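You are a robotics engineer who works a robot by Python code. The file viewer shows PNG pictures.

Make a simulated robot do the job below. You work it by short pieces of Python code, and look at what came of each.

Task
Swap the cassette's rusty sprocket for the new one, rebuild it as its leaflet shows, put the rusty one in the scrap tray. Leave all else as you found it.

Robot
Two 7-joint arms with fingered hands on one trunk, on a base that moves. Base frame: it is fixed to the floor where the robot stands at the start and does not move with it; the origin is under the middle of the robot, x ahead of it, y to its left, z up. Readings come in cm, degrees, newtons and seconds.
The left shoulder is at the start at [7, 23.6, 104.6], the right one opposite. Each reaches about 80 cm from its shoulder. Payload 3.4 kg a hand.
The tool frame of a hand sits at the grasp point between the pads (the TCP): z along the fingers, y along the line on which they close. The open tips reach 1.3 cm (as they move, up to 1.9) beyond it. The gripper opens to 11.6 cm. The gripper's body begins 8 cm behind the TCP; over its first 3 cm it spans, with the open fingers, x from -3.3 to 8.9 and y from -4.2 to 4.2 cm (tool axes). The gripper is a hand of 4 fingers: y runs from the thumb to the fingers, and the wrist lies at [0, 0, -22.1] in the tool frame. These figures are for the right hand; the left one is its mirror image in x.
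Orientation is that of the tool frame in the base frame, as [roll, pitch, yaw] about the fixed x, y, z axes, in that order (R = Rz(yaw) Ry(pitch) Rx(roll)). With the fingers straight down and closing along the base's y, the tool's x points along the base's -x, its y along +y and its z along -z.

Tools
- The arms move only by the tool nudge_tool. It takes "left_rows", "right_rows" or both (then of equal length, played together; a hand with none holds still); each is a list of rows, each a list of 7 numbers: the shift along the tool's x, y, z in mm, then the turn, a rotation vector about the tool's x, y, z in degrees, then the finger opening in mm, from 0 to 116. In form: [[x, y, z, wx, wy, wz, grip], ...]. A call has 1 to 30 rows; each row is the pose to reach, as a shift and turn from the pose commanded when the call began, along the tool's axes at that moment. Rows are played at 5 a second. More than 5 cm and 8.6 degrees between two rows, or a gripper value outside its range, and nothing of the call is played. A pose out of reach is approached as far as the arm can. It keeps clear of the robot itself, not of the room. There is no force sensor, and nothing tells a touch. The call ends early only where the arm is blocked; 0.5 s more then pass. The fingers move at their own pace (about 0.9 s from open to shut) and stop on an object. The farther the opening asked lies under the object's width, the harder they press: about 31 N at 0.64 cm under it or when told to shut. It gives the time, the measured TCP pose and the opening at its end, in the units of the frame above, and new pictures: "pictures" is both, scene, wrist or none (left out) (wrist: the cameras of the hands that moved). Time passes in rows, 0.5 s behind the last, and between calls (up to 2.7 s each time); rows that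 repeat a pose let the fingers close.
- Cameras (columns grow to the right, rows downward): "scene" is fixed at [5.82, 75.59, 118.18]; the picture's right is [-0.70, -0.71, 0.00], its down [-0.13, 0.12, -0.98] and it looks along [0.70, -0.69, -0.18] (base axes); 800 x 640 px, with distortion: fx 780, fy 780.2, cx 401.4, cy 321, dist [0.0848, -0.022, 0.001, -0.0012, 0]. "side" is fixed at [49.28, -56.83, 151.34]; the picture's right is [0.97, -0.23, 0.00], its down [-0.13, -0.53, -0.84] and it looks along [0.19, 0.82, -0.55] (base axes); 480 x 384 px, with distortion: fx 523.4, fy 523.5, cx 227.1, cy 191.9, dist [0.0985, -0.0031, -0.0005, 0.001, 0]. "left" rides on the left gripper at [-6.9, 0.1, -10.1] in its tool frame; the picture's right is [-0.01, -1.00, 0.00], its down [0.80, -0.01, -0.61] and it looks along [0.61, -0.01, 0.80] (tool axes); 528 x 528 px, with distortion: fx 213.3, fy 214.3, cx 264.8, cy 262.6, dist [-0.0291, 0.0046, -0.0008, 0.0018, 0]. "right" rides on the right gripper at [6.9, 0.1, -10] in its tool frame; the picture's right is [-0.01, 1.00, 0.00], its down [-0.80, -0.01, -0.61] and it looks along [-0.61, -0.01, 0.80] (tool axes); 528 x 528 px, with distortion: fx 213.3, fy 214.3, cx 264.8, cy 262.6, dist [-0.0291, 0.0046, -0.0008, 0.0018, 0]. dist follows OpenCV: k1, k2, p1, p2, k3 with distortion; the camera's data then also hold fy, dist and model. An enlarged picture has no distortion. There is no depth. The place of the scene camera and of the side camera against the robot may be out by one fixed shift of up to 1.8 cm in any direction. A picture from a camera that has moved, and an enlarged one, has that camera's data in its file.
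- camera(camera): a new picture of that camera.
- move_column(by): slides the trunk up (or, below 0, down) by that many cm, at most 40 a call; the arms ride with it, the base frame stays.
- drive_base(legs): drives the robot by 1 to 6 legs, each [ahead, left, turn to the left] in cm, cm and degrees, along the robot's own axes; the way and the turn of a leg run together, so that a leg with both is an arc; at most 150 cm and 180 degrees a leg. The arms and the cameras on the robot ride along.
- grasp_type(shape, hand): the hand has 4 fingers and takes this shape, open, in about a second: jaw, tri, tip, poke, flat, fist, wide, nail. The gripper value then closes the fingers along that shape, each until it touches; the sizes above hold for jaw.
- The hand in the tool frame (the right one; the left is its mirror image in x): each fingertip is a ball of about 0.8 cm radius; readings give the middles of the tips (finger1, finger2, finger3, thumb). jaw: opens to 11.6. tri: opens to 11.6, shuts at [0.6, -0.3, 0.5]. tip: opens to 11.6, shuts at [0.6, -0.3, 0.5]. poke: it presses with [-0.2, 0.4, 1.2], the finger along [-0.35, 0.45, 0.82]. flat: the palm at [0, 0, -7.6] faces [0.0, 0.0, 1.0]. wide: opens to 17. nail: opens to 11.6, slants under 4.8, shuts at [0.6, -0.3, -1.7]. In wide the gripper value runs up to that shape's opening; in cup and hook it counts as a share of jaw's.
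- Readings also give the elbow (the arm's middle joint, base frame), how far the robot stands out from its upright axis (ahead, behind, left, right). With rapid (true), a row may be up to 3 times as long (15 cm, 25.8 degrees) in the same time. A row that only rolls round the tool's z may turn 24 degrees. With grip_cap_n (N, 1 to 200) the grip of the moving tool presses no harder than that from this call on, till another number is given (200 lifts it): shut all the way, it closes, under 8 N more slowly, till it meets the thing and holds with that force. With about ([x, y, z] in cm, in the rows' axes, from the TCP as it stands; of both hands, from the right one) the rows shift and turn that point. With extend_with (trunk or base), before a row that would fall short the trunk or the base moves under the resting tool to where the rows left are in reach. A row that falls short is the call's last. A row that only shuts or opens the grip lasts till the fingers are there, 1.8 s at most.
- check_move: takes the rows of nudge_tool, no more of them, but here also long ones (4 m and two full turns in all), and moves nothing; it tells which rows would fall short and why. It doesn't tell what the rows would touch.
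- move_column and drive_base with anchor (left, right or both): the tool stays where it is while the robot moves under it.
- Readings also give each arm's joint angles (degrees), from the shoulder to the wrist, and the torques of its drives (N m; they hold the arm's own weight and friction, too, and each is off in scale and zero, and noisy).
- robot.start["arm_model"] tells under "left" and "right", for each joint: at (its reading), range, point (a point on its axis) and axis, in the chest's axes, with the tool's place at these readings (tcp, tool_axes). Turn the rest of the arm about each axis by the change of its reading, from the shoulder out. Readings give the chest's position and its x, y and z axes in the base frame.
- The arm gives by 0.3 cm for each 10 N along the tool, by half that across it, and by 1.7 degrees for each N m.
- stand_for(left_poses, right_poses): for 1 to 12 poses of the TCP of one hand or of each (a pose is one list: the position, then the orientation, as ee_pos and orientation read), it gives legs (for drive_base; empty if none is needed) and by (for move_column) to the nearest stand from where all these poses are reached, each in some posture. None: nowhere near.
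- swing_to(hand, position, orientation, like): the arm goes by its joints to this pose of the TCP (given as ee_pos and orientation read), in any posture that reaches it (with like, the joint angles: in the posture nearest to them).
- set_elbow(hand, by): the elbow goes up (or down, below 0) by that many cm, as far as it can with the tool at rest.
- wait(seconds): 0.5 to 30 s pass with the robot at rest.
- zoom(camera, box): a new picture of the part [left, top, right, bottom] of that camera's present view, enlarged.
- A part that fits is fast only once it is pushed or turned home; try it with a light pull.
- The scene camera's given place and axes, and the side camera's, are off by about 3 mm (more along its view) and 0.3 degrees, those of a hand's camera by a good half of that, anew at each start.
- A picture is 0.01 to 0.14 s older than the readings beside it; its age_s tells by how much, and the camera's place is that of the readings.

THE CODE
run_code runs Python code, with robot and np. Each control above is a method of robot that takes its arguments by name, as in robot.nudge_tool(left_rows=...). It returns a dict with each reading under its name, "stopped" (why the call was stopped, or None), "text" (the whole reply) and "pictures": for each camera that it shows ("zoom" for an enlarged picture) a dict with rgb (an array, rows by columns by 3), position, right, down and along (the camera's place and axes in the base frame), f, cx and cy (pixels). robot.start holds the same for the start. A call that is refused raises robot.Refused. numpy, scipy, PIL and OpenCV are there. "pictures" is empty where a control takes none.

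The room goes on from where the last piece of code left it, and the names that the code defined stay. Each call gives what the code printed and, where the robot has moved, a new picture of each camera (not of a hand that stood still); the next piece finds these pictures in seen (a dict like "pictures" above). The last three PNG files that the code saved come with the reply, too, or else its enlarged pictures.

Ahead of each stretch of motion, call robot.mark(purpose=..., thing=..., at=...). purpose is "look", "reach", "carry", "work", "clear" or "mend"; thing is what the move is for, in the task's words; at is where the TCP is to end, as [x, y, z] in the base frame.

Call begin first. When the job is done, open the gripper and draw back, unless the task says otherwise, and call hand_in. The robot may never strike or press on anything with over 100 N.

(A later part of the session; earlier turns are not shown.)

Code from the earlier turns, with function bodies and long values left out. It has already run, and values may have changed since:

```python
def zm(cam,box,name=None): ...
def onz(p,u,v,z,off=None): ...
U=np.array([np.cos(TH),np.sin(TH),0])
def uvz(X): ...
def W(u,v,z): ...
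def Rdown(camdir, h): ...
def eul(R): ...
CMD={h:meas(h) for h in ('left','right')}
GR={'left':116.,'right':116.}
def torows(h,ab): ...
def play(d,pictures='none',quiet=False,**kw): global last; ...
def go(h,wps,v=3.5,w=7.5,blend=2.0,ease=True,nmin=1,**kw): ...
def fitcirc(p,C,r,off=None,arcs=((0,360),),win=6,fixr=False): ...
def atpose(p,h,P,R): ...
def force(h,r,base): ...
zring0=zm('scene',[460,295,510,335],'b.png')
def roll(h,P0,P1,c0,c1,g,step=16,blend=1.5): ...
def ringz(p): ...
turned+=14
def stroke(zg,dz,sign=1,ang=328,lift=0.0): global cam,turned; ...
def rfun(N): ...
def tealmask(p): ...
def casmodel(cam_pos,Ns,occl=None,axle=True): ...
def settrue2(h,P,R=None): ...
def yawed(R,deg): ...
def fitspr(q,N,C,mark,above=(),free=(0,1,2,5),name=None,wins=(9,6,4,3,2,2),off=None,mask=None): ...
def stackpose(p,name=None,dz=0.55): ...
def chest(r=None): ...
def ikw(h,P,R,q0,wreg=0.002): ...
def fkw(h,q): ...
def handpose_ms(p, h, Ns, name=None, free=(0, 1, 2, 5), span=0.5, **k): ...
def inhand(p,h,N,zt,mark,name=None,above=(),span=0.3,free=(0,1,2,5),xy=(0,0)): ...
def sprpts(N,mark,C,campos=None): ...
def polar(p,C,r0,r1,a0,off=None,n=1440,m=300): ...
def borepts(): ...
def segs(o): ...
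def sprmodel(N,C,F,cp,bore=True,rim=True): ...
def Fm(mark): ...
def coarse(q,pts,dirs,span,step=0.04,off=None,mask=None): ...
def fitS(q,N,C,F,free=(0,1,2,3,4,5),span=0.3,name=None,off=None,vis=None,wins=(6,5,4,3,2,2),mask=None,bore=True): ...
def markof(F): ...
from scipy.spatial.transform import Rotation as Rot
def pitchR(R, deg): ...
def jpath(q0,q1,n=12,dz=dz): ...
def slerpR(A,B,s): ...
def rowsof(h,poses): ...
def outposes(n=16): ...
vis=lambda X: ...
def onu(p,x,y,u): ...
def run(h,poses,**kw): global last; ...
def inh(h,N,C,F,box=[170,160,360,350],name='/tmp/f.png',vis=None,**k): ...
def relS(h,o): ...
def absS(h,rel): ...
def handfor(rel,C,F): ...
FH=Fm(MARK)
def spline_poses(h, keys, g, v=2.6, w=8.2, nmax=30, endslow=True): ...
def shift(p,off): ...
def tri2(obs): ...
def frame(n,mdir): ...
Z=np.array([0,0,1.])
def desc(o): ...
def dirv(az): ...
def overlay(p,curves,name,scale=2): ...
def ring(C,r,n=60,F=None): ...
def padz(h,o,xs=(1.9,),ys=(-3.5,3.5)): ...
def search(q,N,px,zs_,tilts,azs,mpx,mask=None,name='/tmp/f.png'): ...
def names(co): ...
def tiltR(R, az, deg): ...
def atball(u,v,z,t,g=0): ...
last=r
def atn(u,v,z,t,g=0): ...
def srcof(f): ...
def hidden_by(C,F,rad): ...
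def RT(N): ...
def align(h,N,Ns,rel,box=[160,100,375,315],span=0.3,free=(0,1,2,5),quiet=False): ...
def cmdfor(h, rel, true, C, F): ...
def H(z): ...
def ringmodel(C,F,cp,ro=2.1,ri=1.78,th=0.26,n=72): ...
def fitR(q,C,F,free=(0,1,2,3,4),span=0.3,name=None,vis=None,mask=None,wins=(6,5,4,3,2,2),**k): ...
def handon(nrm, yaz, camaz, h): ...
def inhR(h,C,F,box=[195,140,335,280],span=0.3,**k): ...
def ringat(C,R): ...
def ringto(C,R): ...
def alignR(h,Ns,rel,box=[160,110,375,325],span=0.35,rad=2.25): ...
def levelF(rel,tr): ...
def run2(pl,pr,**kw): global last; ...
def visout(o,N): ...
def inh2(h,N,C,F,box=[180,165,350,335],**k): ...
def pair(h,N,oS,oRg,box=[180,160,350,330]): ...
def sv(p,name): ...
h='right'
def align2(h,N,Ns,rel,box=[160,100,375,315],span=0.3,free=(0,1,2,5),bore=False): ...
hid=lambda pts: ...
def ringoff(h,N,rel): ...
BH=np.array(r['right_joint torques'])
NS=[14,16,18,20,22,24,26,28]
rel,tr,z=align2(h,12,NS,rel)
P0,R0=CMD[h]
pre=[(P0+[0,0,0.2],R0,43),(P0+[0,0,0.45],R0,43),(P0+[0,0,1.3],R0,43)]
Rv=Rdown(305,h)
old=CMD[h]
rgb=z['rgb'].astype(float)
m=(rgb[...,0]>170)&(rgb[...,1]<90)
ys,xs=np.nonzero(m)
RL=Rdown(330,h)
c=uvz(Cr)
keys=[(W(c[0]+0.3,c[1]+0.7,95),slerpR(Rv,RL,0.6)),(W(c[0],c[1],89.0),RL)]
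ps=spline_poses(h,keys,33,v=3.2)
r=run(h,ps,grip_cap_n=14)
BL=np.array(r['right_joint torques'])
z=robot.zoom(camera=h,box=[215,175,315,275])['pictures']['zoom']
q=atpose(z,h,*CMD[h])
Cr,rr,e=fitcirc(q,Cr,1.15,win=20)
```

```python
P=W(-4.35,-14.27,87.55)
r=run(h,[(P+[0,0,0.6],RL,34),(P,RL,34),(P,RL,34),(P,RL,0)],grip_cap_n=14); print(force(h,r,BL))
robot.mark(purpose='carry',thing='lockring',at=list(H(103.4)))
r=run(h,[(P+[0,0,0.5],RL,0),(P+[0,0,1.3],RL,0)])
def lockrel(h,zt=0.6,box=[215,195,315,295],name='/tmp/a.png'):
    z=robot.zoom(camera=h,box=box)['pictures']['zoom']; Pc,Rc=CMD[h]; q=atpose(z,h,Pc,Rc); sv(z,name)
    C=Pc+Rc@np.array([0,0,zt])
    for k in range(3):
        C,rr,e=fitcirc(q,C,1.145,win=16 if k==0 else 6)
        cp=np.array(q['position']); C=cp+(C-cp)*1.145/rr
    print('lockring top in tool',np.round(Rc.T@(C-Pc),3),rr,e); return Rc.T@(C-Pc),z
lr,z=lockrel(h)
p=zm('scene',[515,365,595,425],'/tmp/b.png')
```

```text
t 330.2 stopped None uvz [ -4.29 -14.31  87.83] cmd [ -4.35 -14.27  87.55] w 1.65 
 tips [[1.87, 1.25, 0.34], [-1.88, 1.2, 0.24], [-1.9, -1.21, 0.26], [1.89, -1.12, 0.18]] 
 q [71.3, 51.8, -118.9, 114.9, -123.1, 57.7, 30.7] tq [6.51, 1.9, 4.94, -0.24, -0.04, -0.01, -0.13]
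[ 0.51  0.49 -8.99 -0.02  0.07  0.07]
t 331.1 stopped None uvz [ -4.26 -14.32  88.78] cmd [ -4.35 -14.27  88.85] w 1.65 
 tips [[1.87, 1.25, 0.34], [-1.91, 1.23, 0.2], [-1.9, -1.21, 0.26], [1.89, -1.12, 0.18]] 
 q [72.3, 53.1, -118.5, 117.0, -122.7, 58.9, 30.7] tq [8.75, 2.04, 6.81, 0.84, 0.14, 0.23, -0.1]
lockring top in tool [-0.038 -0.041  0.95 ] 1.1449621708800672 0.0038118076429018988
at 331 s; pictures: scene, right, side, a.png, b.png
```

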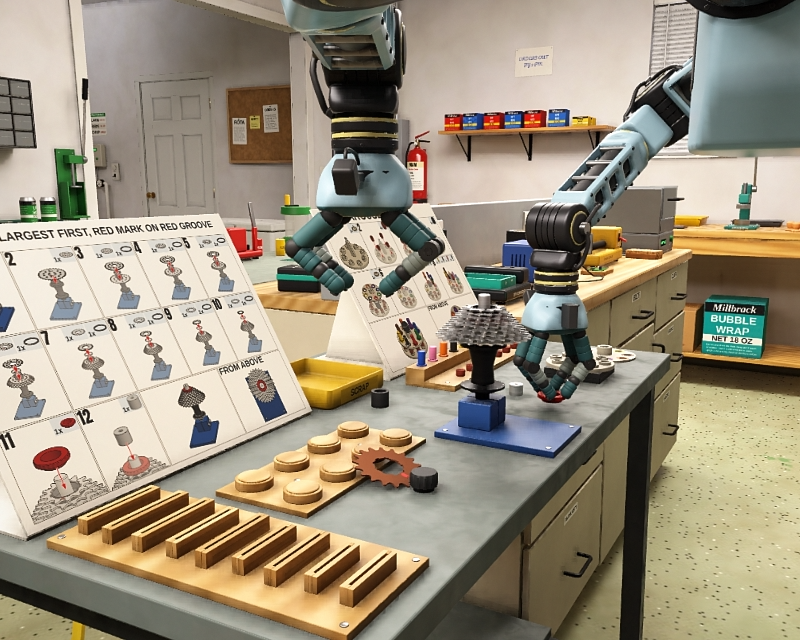

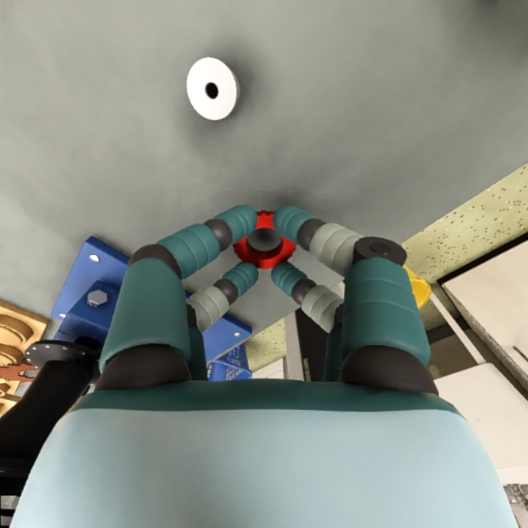

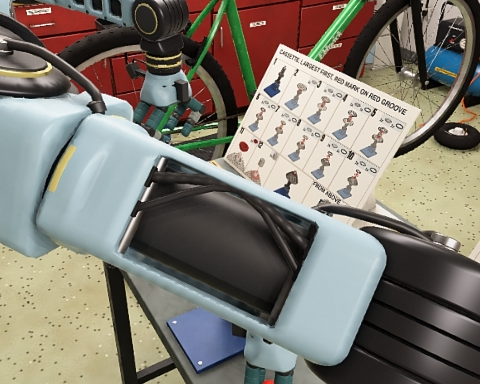

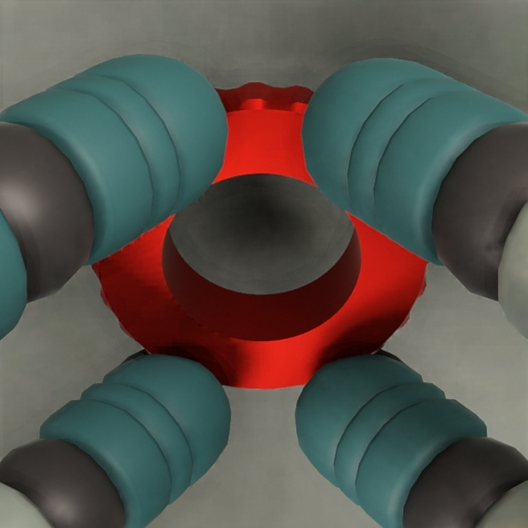

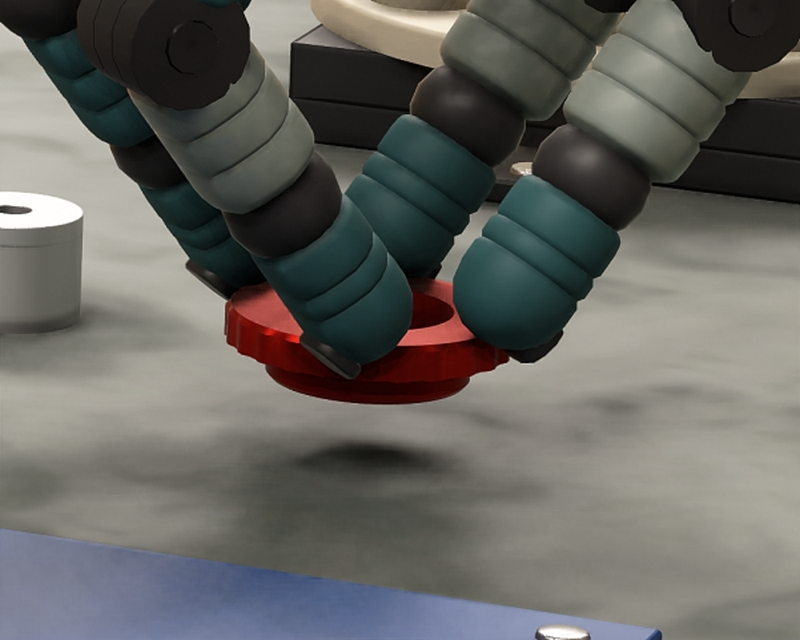

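```python
keys=[(W(-4.2,-13.7,95),RL),(W(-3.1,-10.2,103.3),RL),(W(-1.3,-4.2,106.2),RL),(W(-0.12,-0.4,105.7),RL),(H(104.15),RL)]
ps=spline_poses(h,keys,0,v=2.8); n=len(ps)
cs=[330+205*np.clip((np.arange(i-0.75,i+0.76,0.25)+0.25)/(n-1.5),0,1).mean() for i in range(n)]
cs[-1]=535
ps=[(P,Rdown(c,h),0) for (P,R,g),c in zip(ps,cs)]
print(np.round([list(uvz(p[0]))+[c] for p,c in zip(ps,cs)],2))
print(robot.check_move(right_rows=rowsof(h,ps))['text'][:200])
try:
    r=run(h,ps); cam=535
    TB=np.array(r['right_joint torques'])
    NS=[12,14,16,18,20,22,24,26,28]
    lr,z=lockrel(h,0.95)
    z=robot.zoom(camera=h,box=[165,105,365,305])['pictures']['zoom']
    Pc,Rc=CMD[h]
    Pt,Rt=handpose_ms(z,h,NS,name='/tmp/f2.png',span=0.3,mask=tealmask(z),extra=hidden_by(Pc+Rc@lr,frame(Z,U),2.2))
    print('ring true',np.round(uvz(Pt+Rt@lr),3))
    p=zm('scene',[440,270,530,340],'/tmp/b.png')
except robot.Refused as e: print(e)
```

```text
[[ -4.32 -14.11  91.47 336.97]
 [ -4.24 -13.84  94.08 354.4 ]
 [ -4.09 -13.37  96.66 373.93]
 [ -3.85 -12.62  99.17 393.45]
 [ -3.5  -11.52 101.53 412.98]
 [ -3.02  -9.94 103.56 432.5 ]
 [ -2.4   -7.86 105.02 452.02]
 [ -1.69  -5.49 105.9  471.55]
 [ -0.94  -3.02 106.39 491.07]
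 [ -0.29  -0.96 106.19 510.6 ]
 [ -0.05  -0.16 105.08 528.03]
 [  0.     0.   104.15 535.  ]]
right hand would fall short: row 10, 11, 12 (row 10: joint 3, 7 at its end (1 is at the shoulder); short by 0.2 cm and 26.0 degrees; another posture of the arm reaches the last pose; with extend_with 
row 2 steps farther than a row can; nothing moved
at 331 s; pictures: scene, side
```

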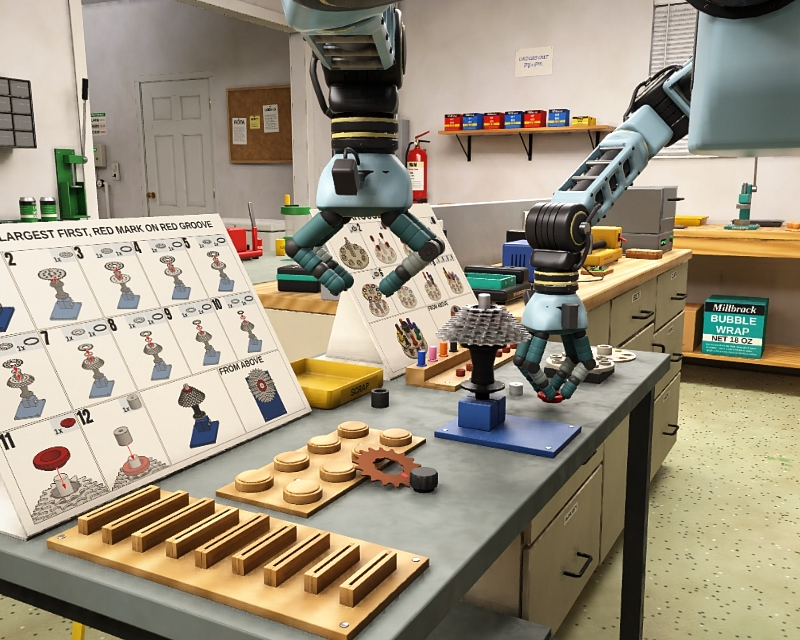

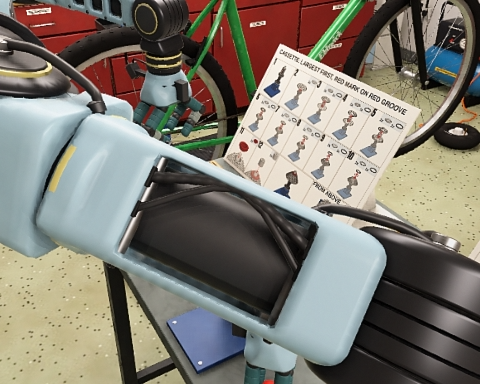

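```python
print(srcof(torows))
ps=spline_poses(h,keys,0,v=2.8); n=len(ps)
cs=[330+8.2*(i+0.7) for i in range(n)]; cs[-1]=cs[-2]+5
ps=[(P,Rdown(c,h),0) for (P,R,g),c in zip(ps,cs)]
print(robot.check_move(right_rows=rowsof(h,ps))['text'][:200])
r=run(h,ps); cam=cs[-1]; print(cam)
TB=np.array(r['right_joint torques'])
NS=[12,14,16,18,20,22,24,26,28]
def lockalign(lr):
    lr,z=lockrel(h,lr[2])
    z=robot.zoom(camera=h,box=[165,105,365,305])['pictures']['zoom']
    Pc,Rc=CMD[h]
    Pt,Rt=handpose_ms(z,h,NS,name='/tmp/f2.png',span=0.3,mask=tealmask(z),extra=hidden_by(Pc+Rc@lr,frame(Z,U),2.2))
    print('ring true',np.round(uvz(Pt+Rt@lr),3))
    return lr,(Pt,Rt)
lr,tr=lockalign(lr)
p=zm('scene',[440,270,530,340],'/tmp/b.png')
```

```text
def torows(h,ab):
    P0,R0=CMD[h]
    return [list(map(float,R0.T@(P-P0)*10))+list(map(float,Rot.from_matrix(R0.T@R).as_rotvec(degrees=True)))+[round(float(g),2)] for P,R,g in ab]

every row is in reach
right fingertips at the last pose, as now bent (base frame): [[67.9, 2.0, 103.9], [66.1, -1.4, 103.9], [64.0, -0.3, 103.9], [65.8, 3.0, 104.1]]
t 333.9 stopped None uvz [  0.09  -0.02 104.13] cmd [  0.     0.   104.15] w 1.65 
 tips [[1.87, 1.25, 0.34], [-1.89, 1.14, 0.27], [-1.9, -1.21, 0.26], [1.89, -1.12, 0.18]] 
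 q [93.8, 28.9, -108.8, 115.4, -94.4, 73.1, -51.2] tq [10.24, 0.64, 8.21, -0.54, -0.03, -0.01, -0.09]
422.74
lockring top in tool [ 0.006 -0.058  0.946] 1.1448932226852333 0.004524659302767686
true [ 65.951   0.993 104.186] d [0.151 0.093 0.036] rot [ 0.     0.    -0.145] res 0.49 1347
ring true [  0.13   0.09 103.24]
at 334 s; pictures: scene, right, side, a.png, f2.png, b.png
```

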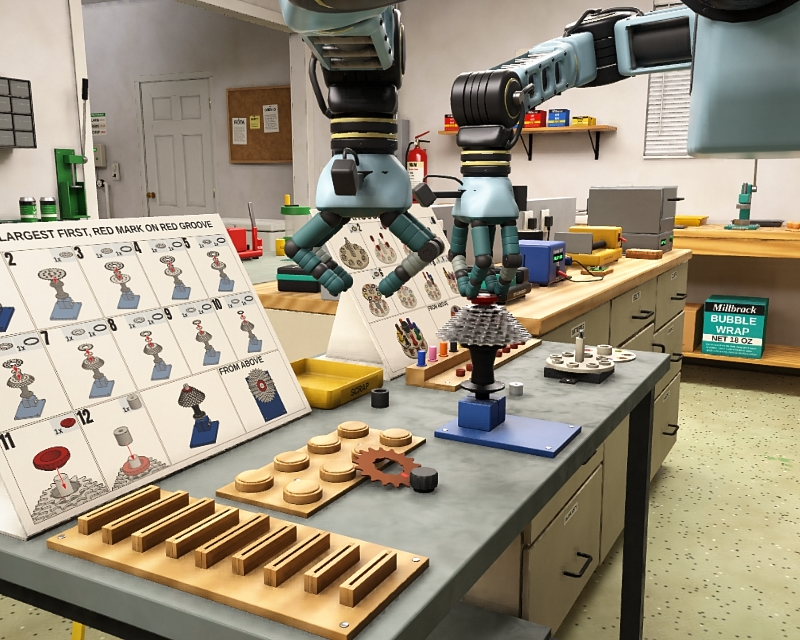

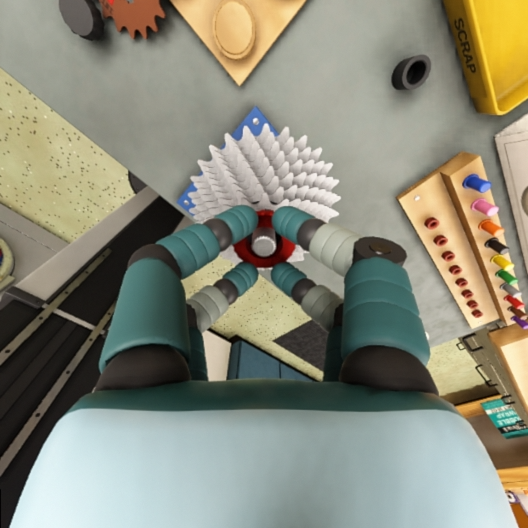

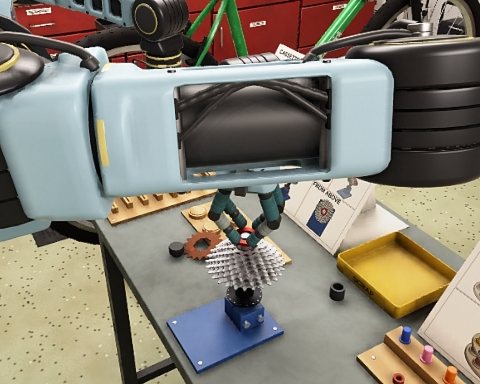

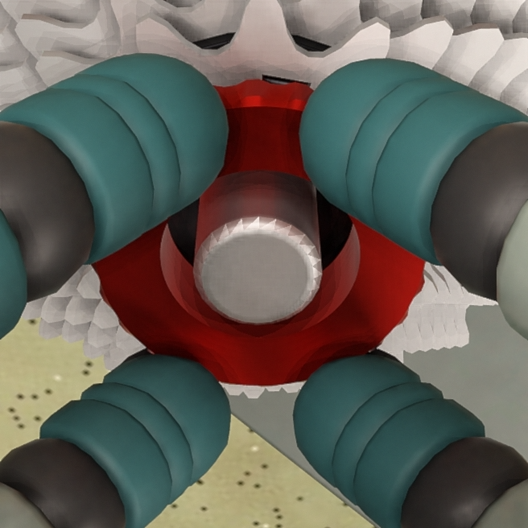

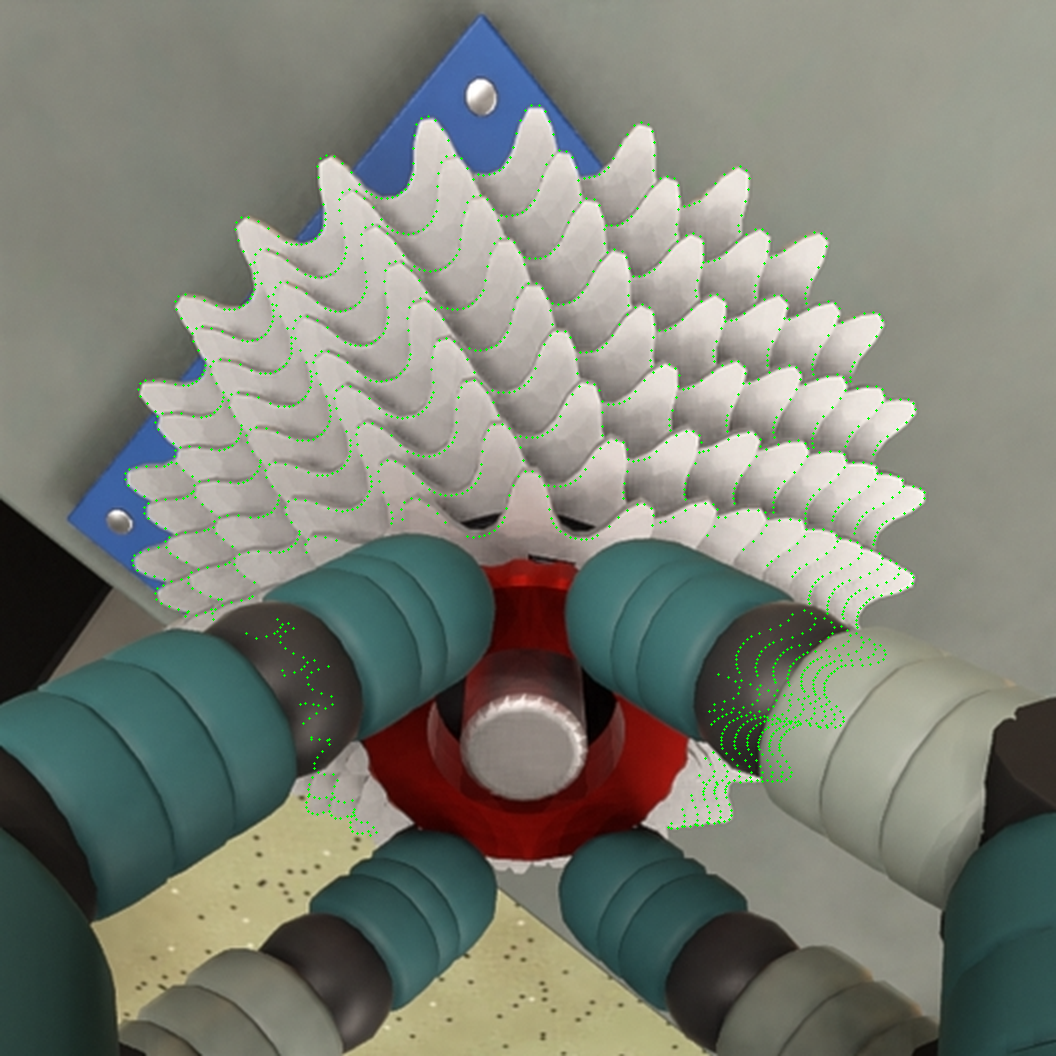

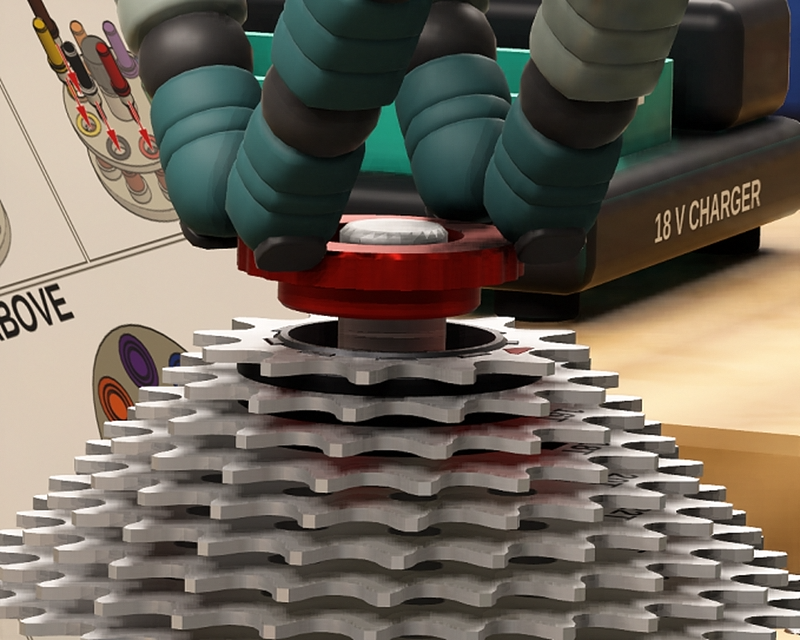

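```python
Rc=CMD[h][1]
P=W(-0.11,-0.08,103.55)
r=run(h,[(P+[0,0,0.35],Rc,0),(P,Rc,0)]); print(force(h,r,TB))
lr,tr=lockalign(lr)
p=zm('scene',[440,270,530,340],'/tmp/b.png')
```

```text
t 334.6 stopped None uvz [  0.02  -0.07 103.86] cmd [ -0.11  -0.08 103.55] w 1.6 
 tips [[1.87, 1.25, 0.34], [-1.89, 1.14, 0.27], [-1.9, -1.21, 0.26], [1.89, -1.12, 0.18]] 
 q [93.3, 29.0, -109.2, 115.5, -95.2, 72.8, -50.8] tq [9.77, -0.11, 8.0, -1.22, 0.08, -0.06, -0.13]
[-0.1   0.58 -1.3  -0.07  0.07  0.03]
lockring top in tool [ 0.015 -0.05   0.959] 1.144992195399789 0.005193080854264176
true [ 65.826   0.851 103.709] d [0.111 0.058 0.159] rot [ 0.     0.    -0.231] res 0.48 1333
ring true [ -0.01  -0.01 102.75]
at 335 s; pictures: scene, right, side, a.png, f2.png, b.png
```

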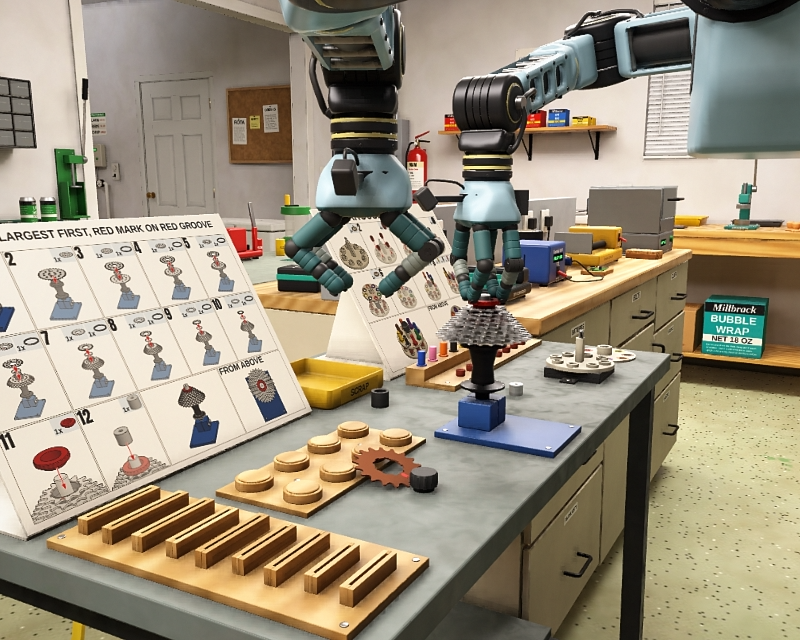

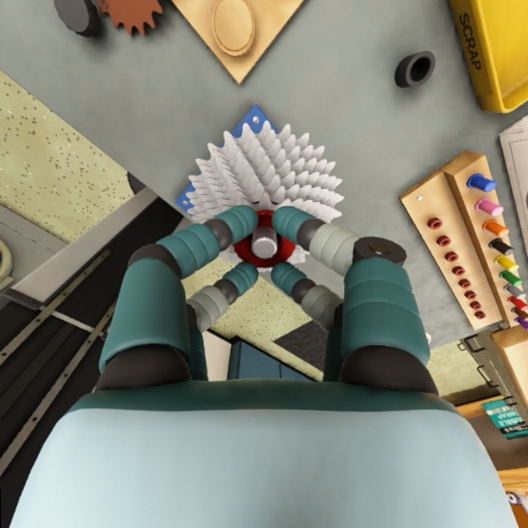

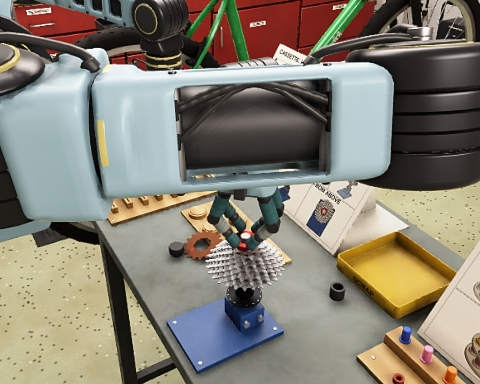

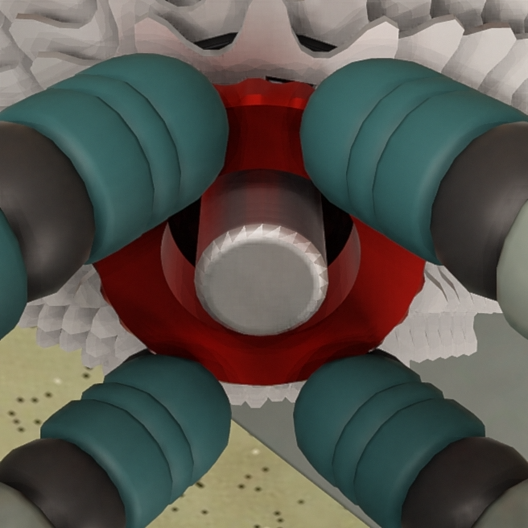

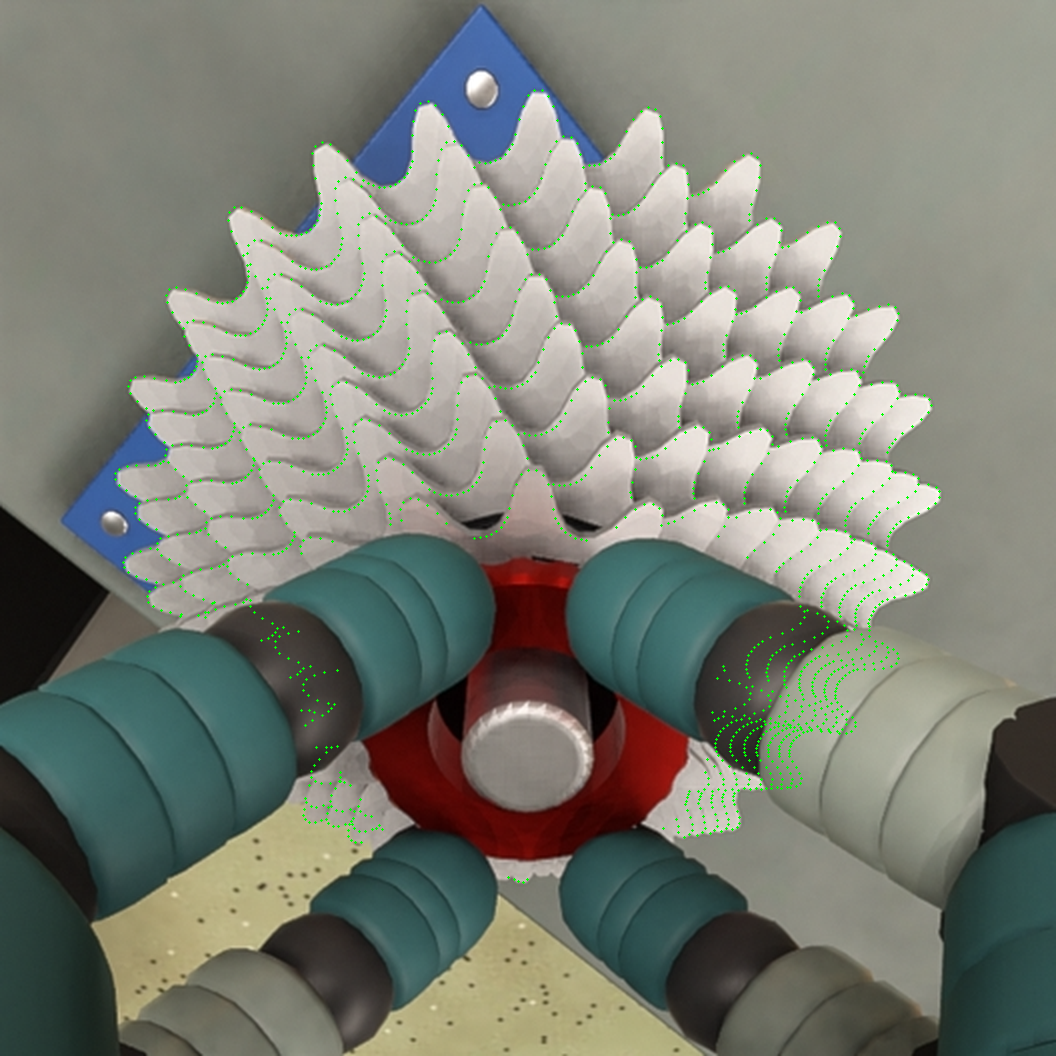

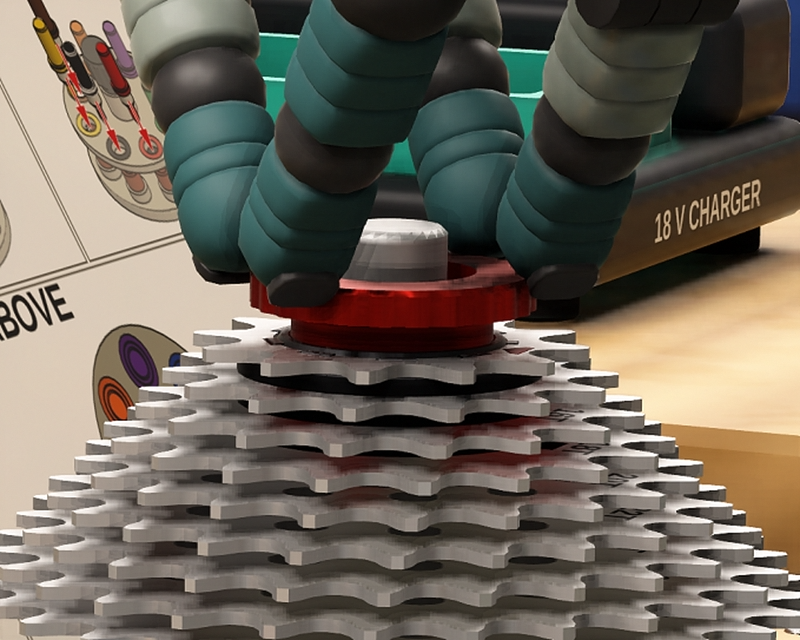

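```python
robot.mark(purpose='work',thing='lockring (screw it on)',at=list(H(103.4)))
P0=CMD[h][0]
ab=roll(h,P0-[0,0,0.06],W(-0.02,0,103.45),cam,212,0,step=16)
r=play({h:ab}); turned=212-cam; cam=212
print(turned,force(h,r,TB))
p=zm('scene',[460,295,510,335],'/tmp/b.png'); print(ringz(p))
```

```text
t 338.1 stopped None base [28.65, -3.47, 15.4] chest [28.94, -3.37, 134.42]
right [66.01, 0.97, 103.65] [  0.22   0.01 103.65] [179.9, 0.2, -147.8] w 1.64 q [84.2, 31.0, -100.1, 115.5, -100.5, 80.3, 159.0]
   tips [[1.87, 1.25, 0.34], [-1.89, 1.14, 0.27], [-1.9, -1.21, 0.26], [1.89, -1.12, 0.18]] tq [9.04, -0.52, 7.25, -0.52, -0.08, 0.04, -0.06] elbow [68.56, -29.26, 131.44]
Traceback (most recent call last):
  File "code206", line 4, in <module>
    r=play({h:ab}); turned=212-cam; cam=212
  File "code16", line 45, in play
    P,R=meas(h,r);print('   err',(P-CMD[h][0]).round(2),Rot.from_matrix(R@CMD[h][1].T).as_rotvec(degrees=True).round(1))
        ~~~~^^^^^
  File "code16", line 5, in meas
    r=r or last; return np.array(r[h+'_ee_pos'],float),Rm(r[h+'_orientation'])
                                                       ~~^^^^^^^^^^^^^^^^^^^^^
TypeError: 'numpy.ndarray' object is not callable
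at 338 s; pictures: scene, right, side
```

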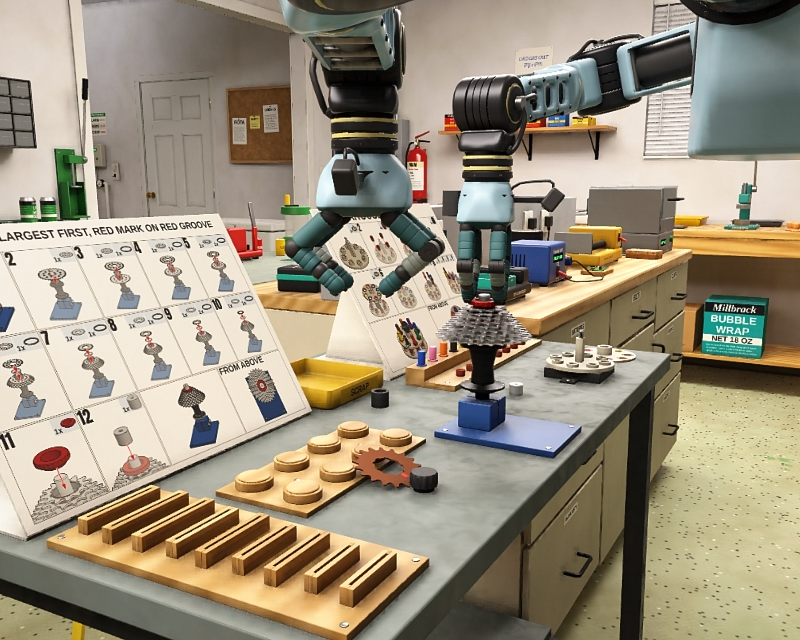

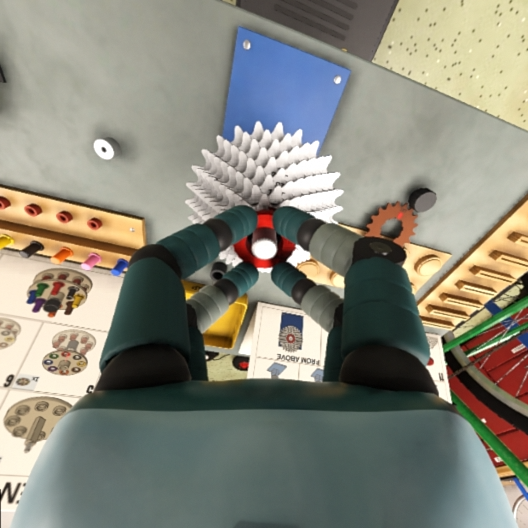

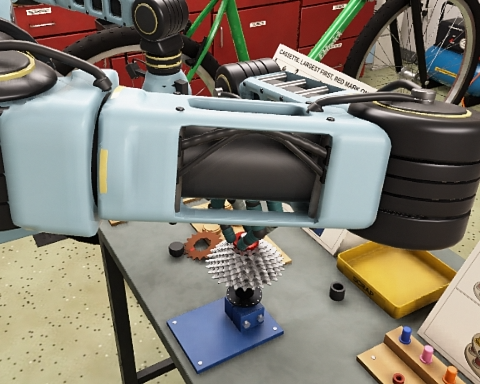

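```python
def Rm(o): return Rot.from_euler('xyz',o,degrees=True).as_matrix()
r=last; turned=212-cam; cam=212
print(turned,force(h,r,TB))
p=zm('scene',[460,295,510,335],'/tmp/b.png'); print(ringz(p)); print(ringz(zring0)); sv(zring0,'/tmp/c.png')
lr,z=lockrel(h,0.95)
```

```text
-210.74 [-0.52  0.53 -3.45 -0.11 -0.12 -0.01]
(np.float64(102.693), np.float64(101.926))
(np.float64(102.387), np.float64(101.876))
lockring top in tool [ 0.005 -0.044  0.957] 1.1449858758354616 0.003869068043160784
at 338 s; pictures: b.png, c.png, a.png
```

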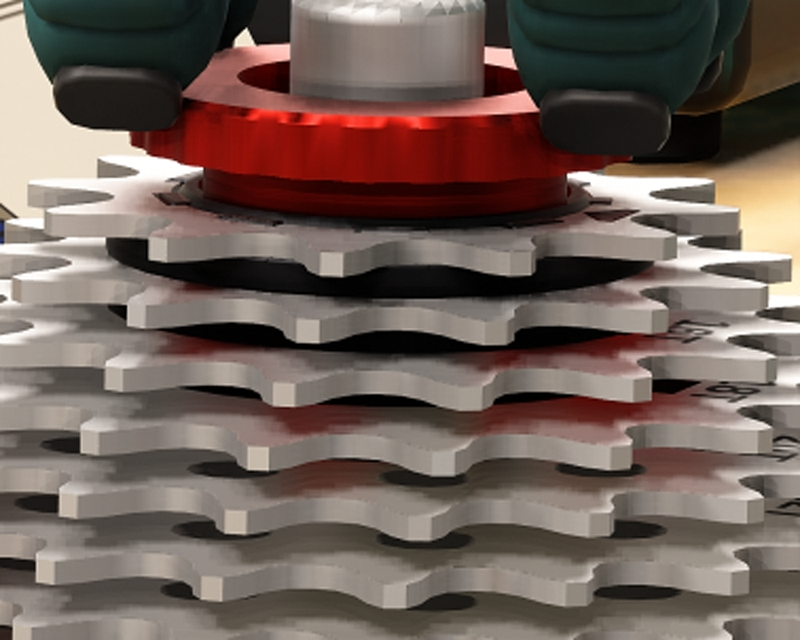

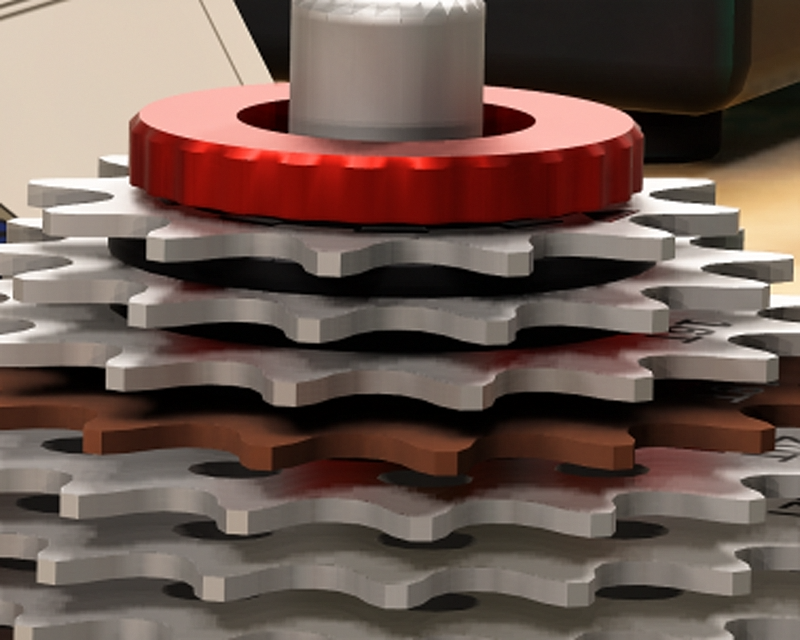

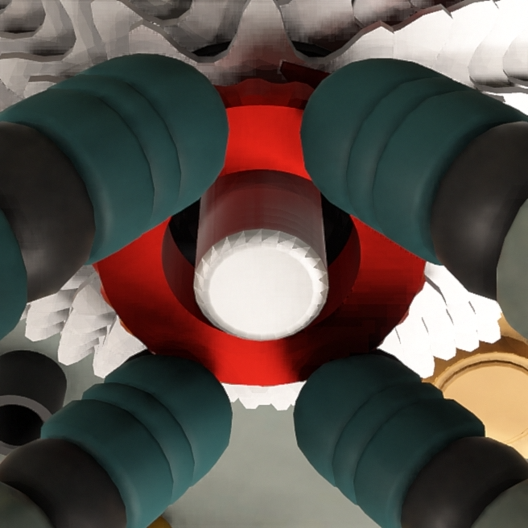

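```python
r=stroke(103.52,-0.09,sign=-1,ang=324)
p=zm('scene',[460,295,510,335],'/tmp/b.png'); print(ringz(p))
```

```text
back -164.6 [[1.85, 2.4, 0.49], [-1.87, 2.34, 0.59], [-1.87, -2.3, 0.49], [1.93, -2.36, 0.41]]
grip [[1.92, 1.28, 0.32], [-1.9, 1.16, 0.41], [-1.91, -1.27, 0.39], [1.93, -1.28, 0.41]] [-1.03 -0.85 -1.34 -0.05  0.05  0.05]
t 349.1 stopped None base [28.65, -3.47, 15.4] chest [28.95, -3.33, 134.84]
right [65.98, 0.9, 103.59] [  0.17  -0.05 103.59] [179.9, 0.0, -147.7] w 1.28 q [83.8, 30.9, -100.3, 115.0, -100.8, 80.0, 158.6]
   tips [[1.92, 1.28, 0.32], [-1.9, 1.16, 0.41], [-1.91, -1.27, 0.39], [1.93, -1.28, 0.41]] tq [8.65, -0.2, 7.24, -1.14, -0.06, 0.22, -0.04] elbow [68.85, -28.97, 131.77]
   err [0.18 0.   0.16] [0.1 0.1 0.3]
-534.74 [-0.04 -0.15 -3.99 -0.12 -0.06 -0.04]
(np.float64(102.597), np.float64(101.926))
at 349 s; pictures: scene, right, side, b.png
```

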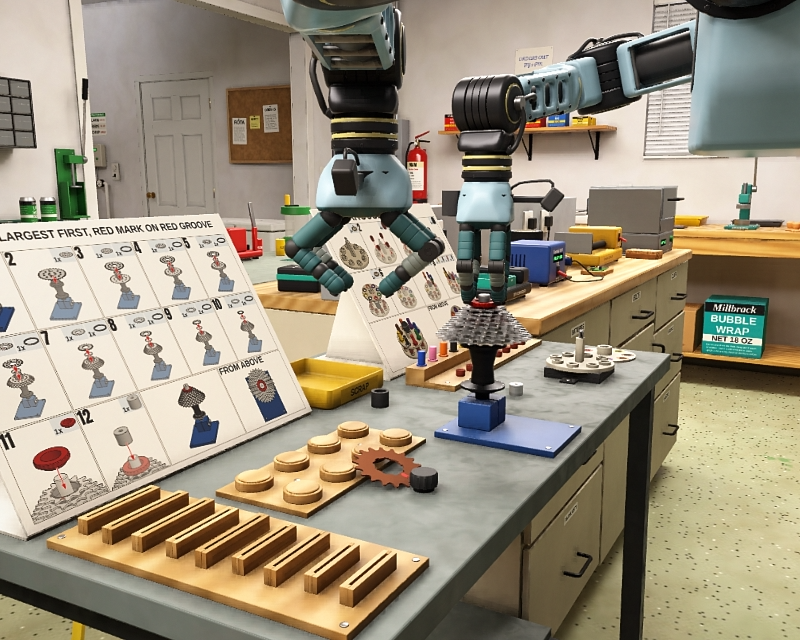

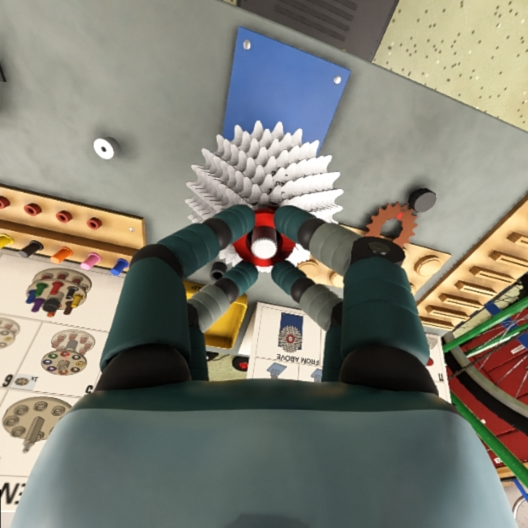

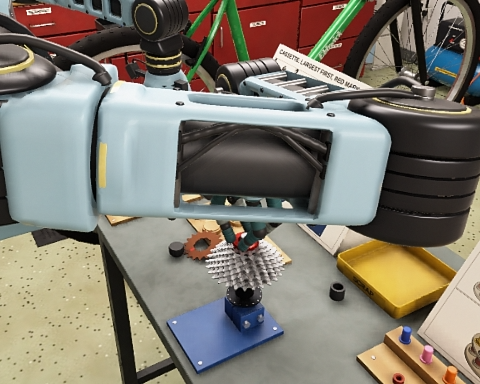

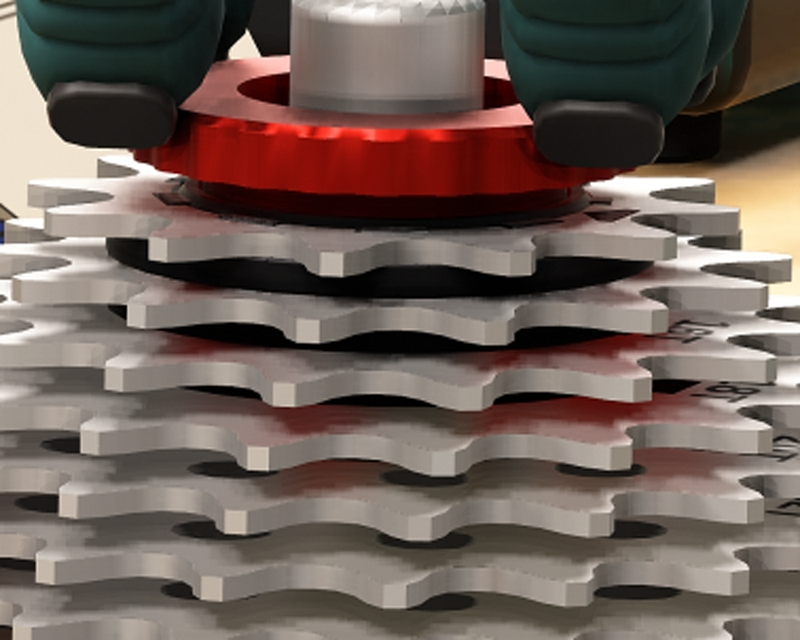

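```python
r=stroke(103.42,-0.09,sign=-1,ang=324)
p=zm('scene',[460,295,510,335]); zr=ringz(p); print(zr)
if abs(zr[0]-102.505)<0.03:
    r=stroke(103.33,-0.08,sign=-1,ang=324)
    p=zm('scene',[460,295,510,335],'/tmp/b.png'); print(ringz(p))
```

```text
back -164.4 [[1.86, 2.25, 0.52], [-1.84, 2.3, 0.43], [-1.94, -2.41, 0.37], [1.77, -2.4, 0.43]]
grip [[1.89, 1.3, 0.3], [-1.93, 1.2, 0.22], [-1.78, -1.25, 0.32], [1.96, -1.46, 0.29]] [ 0.04 -1.06 -0.45 -0.11  0.03  0.02]
t 360.0 stopped None base [28.65, -3.47, 15.4] chest [28.96, -3.36, 134.66]
right [65.9, 0.96, 103.47] [  0.11   0.03 103.47] [-180.0, 0.3, -147.7] w 1.83 q [84.5, 30.6, -101.0, 115.1, -100.6, 79.5, 159.0]
   tips [[1.89, 1.3, 0.3], [-1.93, 1.2, 0.22], [-1.78, -1.25, 0.32], [1.89, -1.37, 0.27]] tq [10.71, 0.69, 8.12, -0.37, 0.08, 0.05, -0.14] elbow [68.63, -28.94, 131.58]
   err [0.1  0.06 0.14] [ 0.2 -0.3  0.3]
-858.74 [-0.32 -0.49  1.12  0.01  0.02  0.05]
(np.float64(102.507), np.float64(101.936))
back -164.5 [[1.88, 2.31, 0.52], [-1.88, 2.26, 0.54], [-1.91, -2.41, 0.53], [1.9, -2.29, 0.48]]
grip [[1.91, 1.24, 0.37], [-1.87, 1.25, 0.25], [-1.94, -1.39, 0.36], [1.99, -1.48, 0.26]] [ 0.04 -0.31 -1.36 -0.03  0.12  0.03]
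t 370.7 stopped None base [28.65, -3.47, 15.4] chest [28.99, -3.25, 134.58]
right [65.83, 0.86, 103.42] [  0.02  -0.05 103.42] [179.9, -0.1, -147.5] w 1.65 q [83.5, 30.8, -100.2, 114.9, -100.8, 80.1, 158.4]
   tips [[1.92, 1.2, 0.29], [-1.81, 1.19, 0.23], [-1.85, -1.27, 0.3], [1.9, -1.27, 0.34]] tq [10.34, 0.66, 8.44, -0.78, -0.18, 0.04, 0.0] elbow [68.29, -29.19, 131.59]
   err [ 0.03 -0.04  0.17] [0.  0.1 0.5]
-1182.74 [ 0.56  0.08  0.13 -0.02 -0.03 -0.09]
(np.float64(102.417), np.float64(101.896))
at 371 s; pictures: scene, right, side, b.png
```

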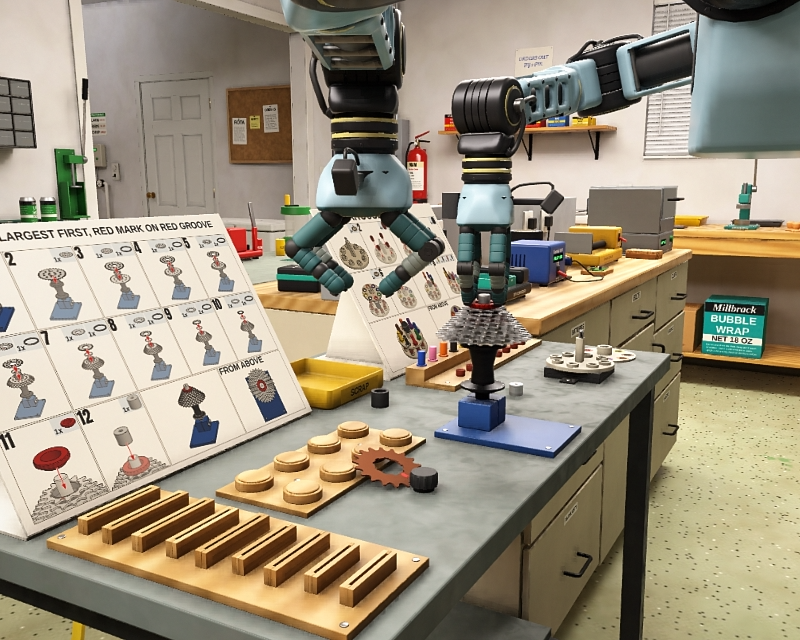

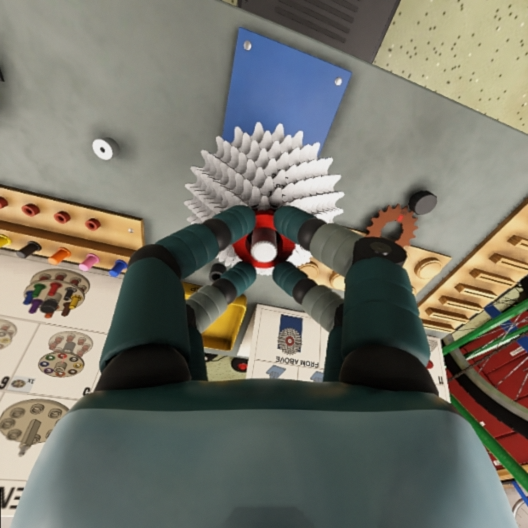

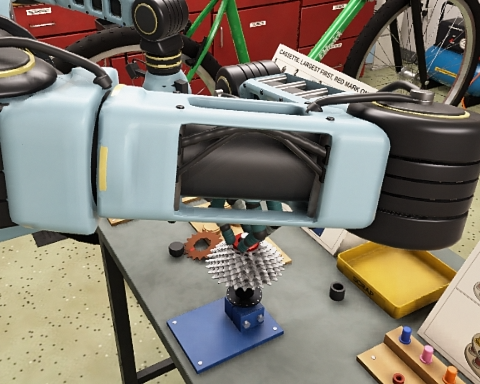

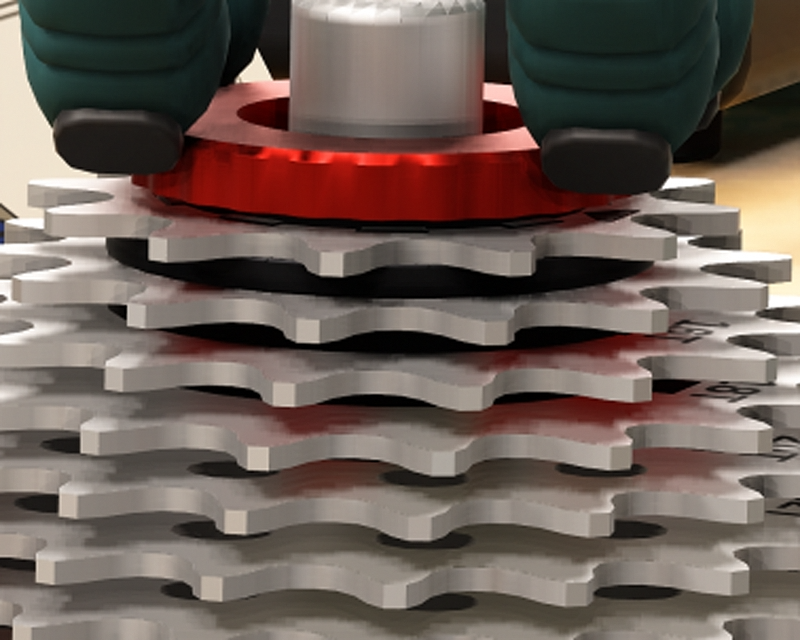

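```python
P0=CMD[h][0]; Pg=W(-0.03,0,103.26)
r=go(h,[(None,None,31)],ease=False,quiet=True)
r=play({h:roll(h,P0,Pg,cam,cam+200,31,step=23)},quiet=True); cam+=200
r=go(h,[(Pg,None,0)],ease=False,nmin=3,grip_cap_n=14,quiet=True); print('grip',r['right_fingertips'],r['right_joint torques'])
r=play({h:roll(h,Pg,Pg-[0,0,0.05],cam,cam-100,0,step=18)}); cam-=100; turned-=100
print(turned,force(h,r,TB))
p=zm('scene',[460,295,510,335],'/tmp/b.png'); print(ringz(p))
```

```text
grip [[1.94, 1.25, 0.32], [-1.83, 1.21, 0.26], [-1.87, -1.27, 0.37], [1.93, -1.24, 0.23]] [9.27, -0.39, 7.13, -0.48, 0.27, 0.25, -0.14]
t 378.2 stopped None base [28.65, -3.47, 15.5] chest [29.15, -3.44, 135.07]
right [65.85, 0.8, 103.4] [  0.02  -0.11 103.4 ] [-179.8, 0.2, -41.7] w 1.35 q [87.5, 30.1, -104.8, 115.1, -99.1, 76.2, 53.3]
   tips [[1.94, 1.25, 0.32], [-1.92, 1.37, 0.35], [-1.87, -1.27, 0.37], [1.77, -1.35, 0.43]] tq [8.93, 3.35, 7.23, -3.0, 1.43, -0.29, 3.66] elbow [68.49, -28.78, 133.15]
   err [ 0.08 -0.09  0.19] [0.3 0.  6.3]
-1282.74 [-3.07  0.71 -2.5  -0.   -0.03 -3.75]
(np.float64(102.387), np.float64(101.871))
at 378 s; pictures: scene, right, side, b.png
```

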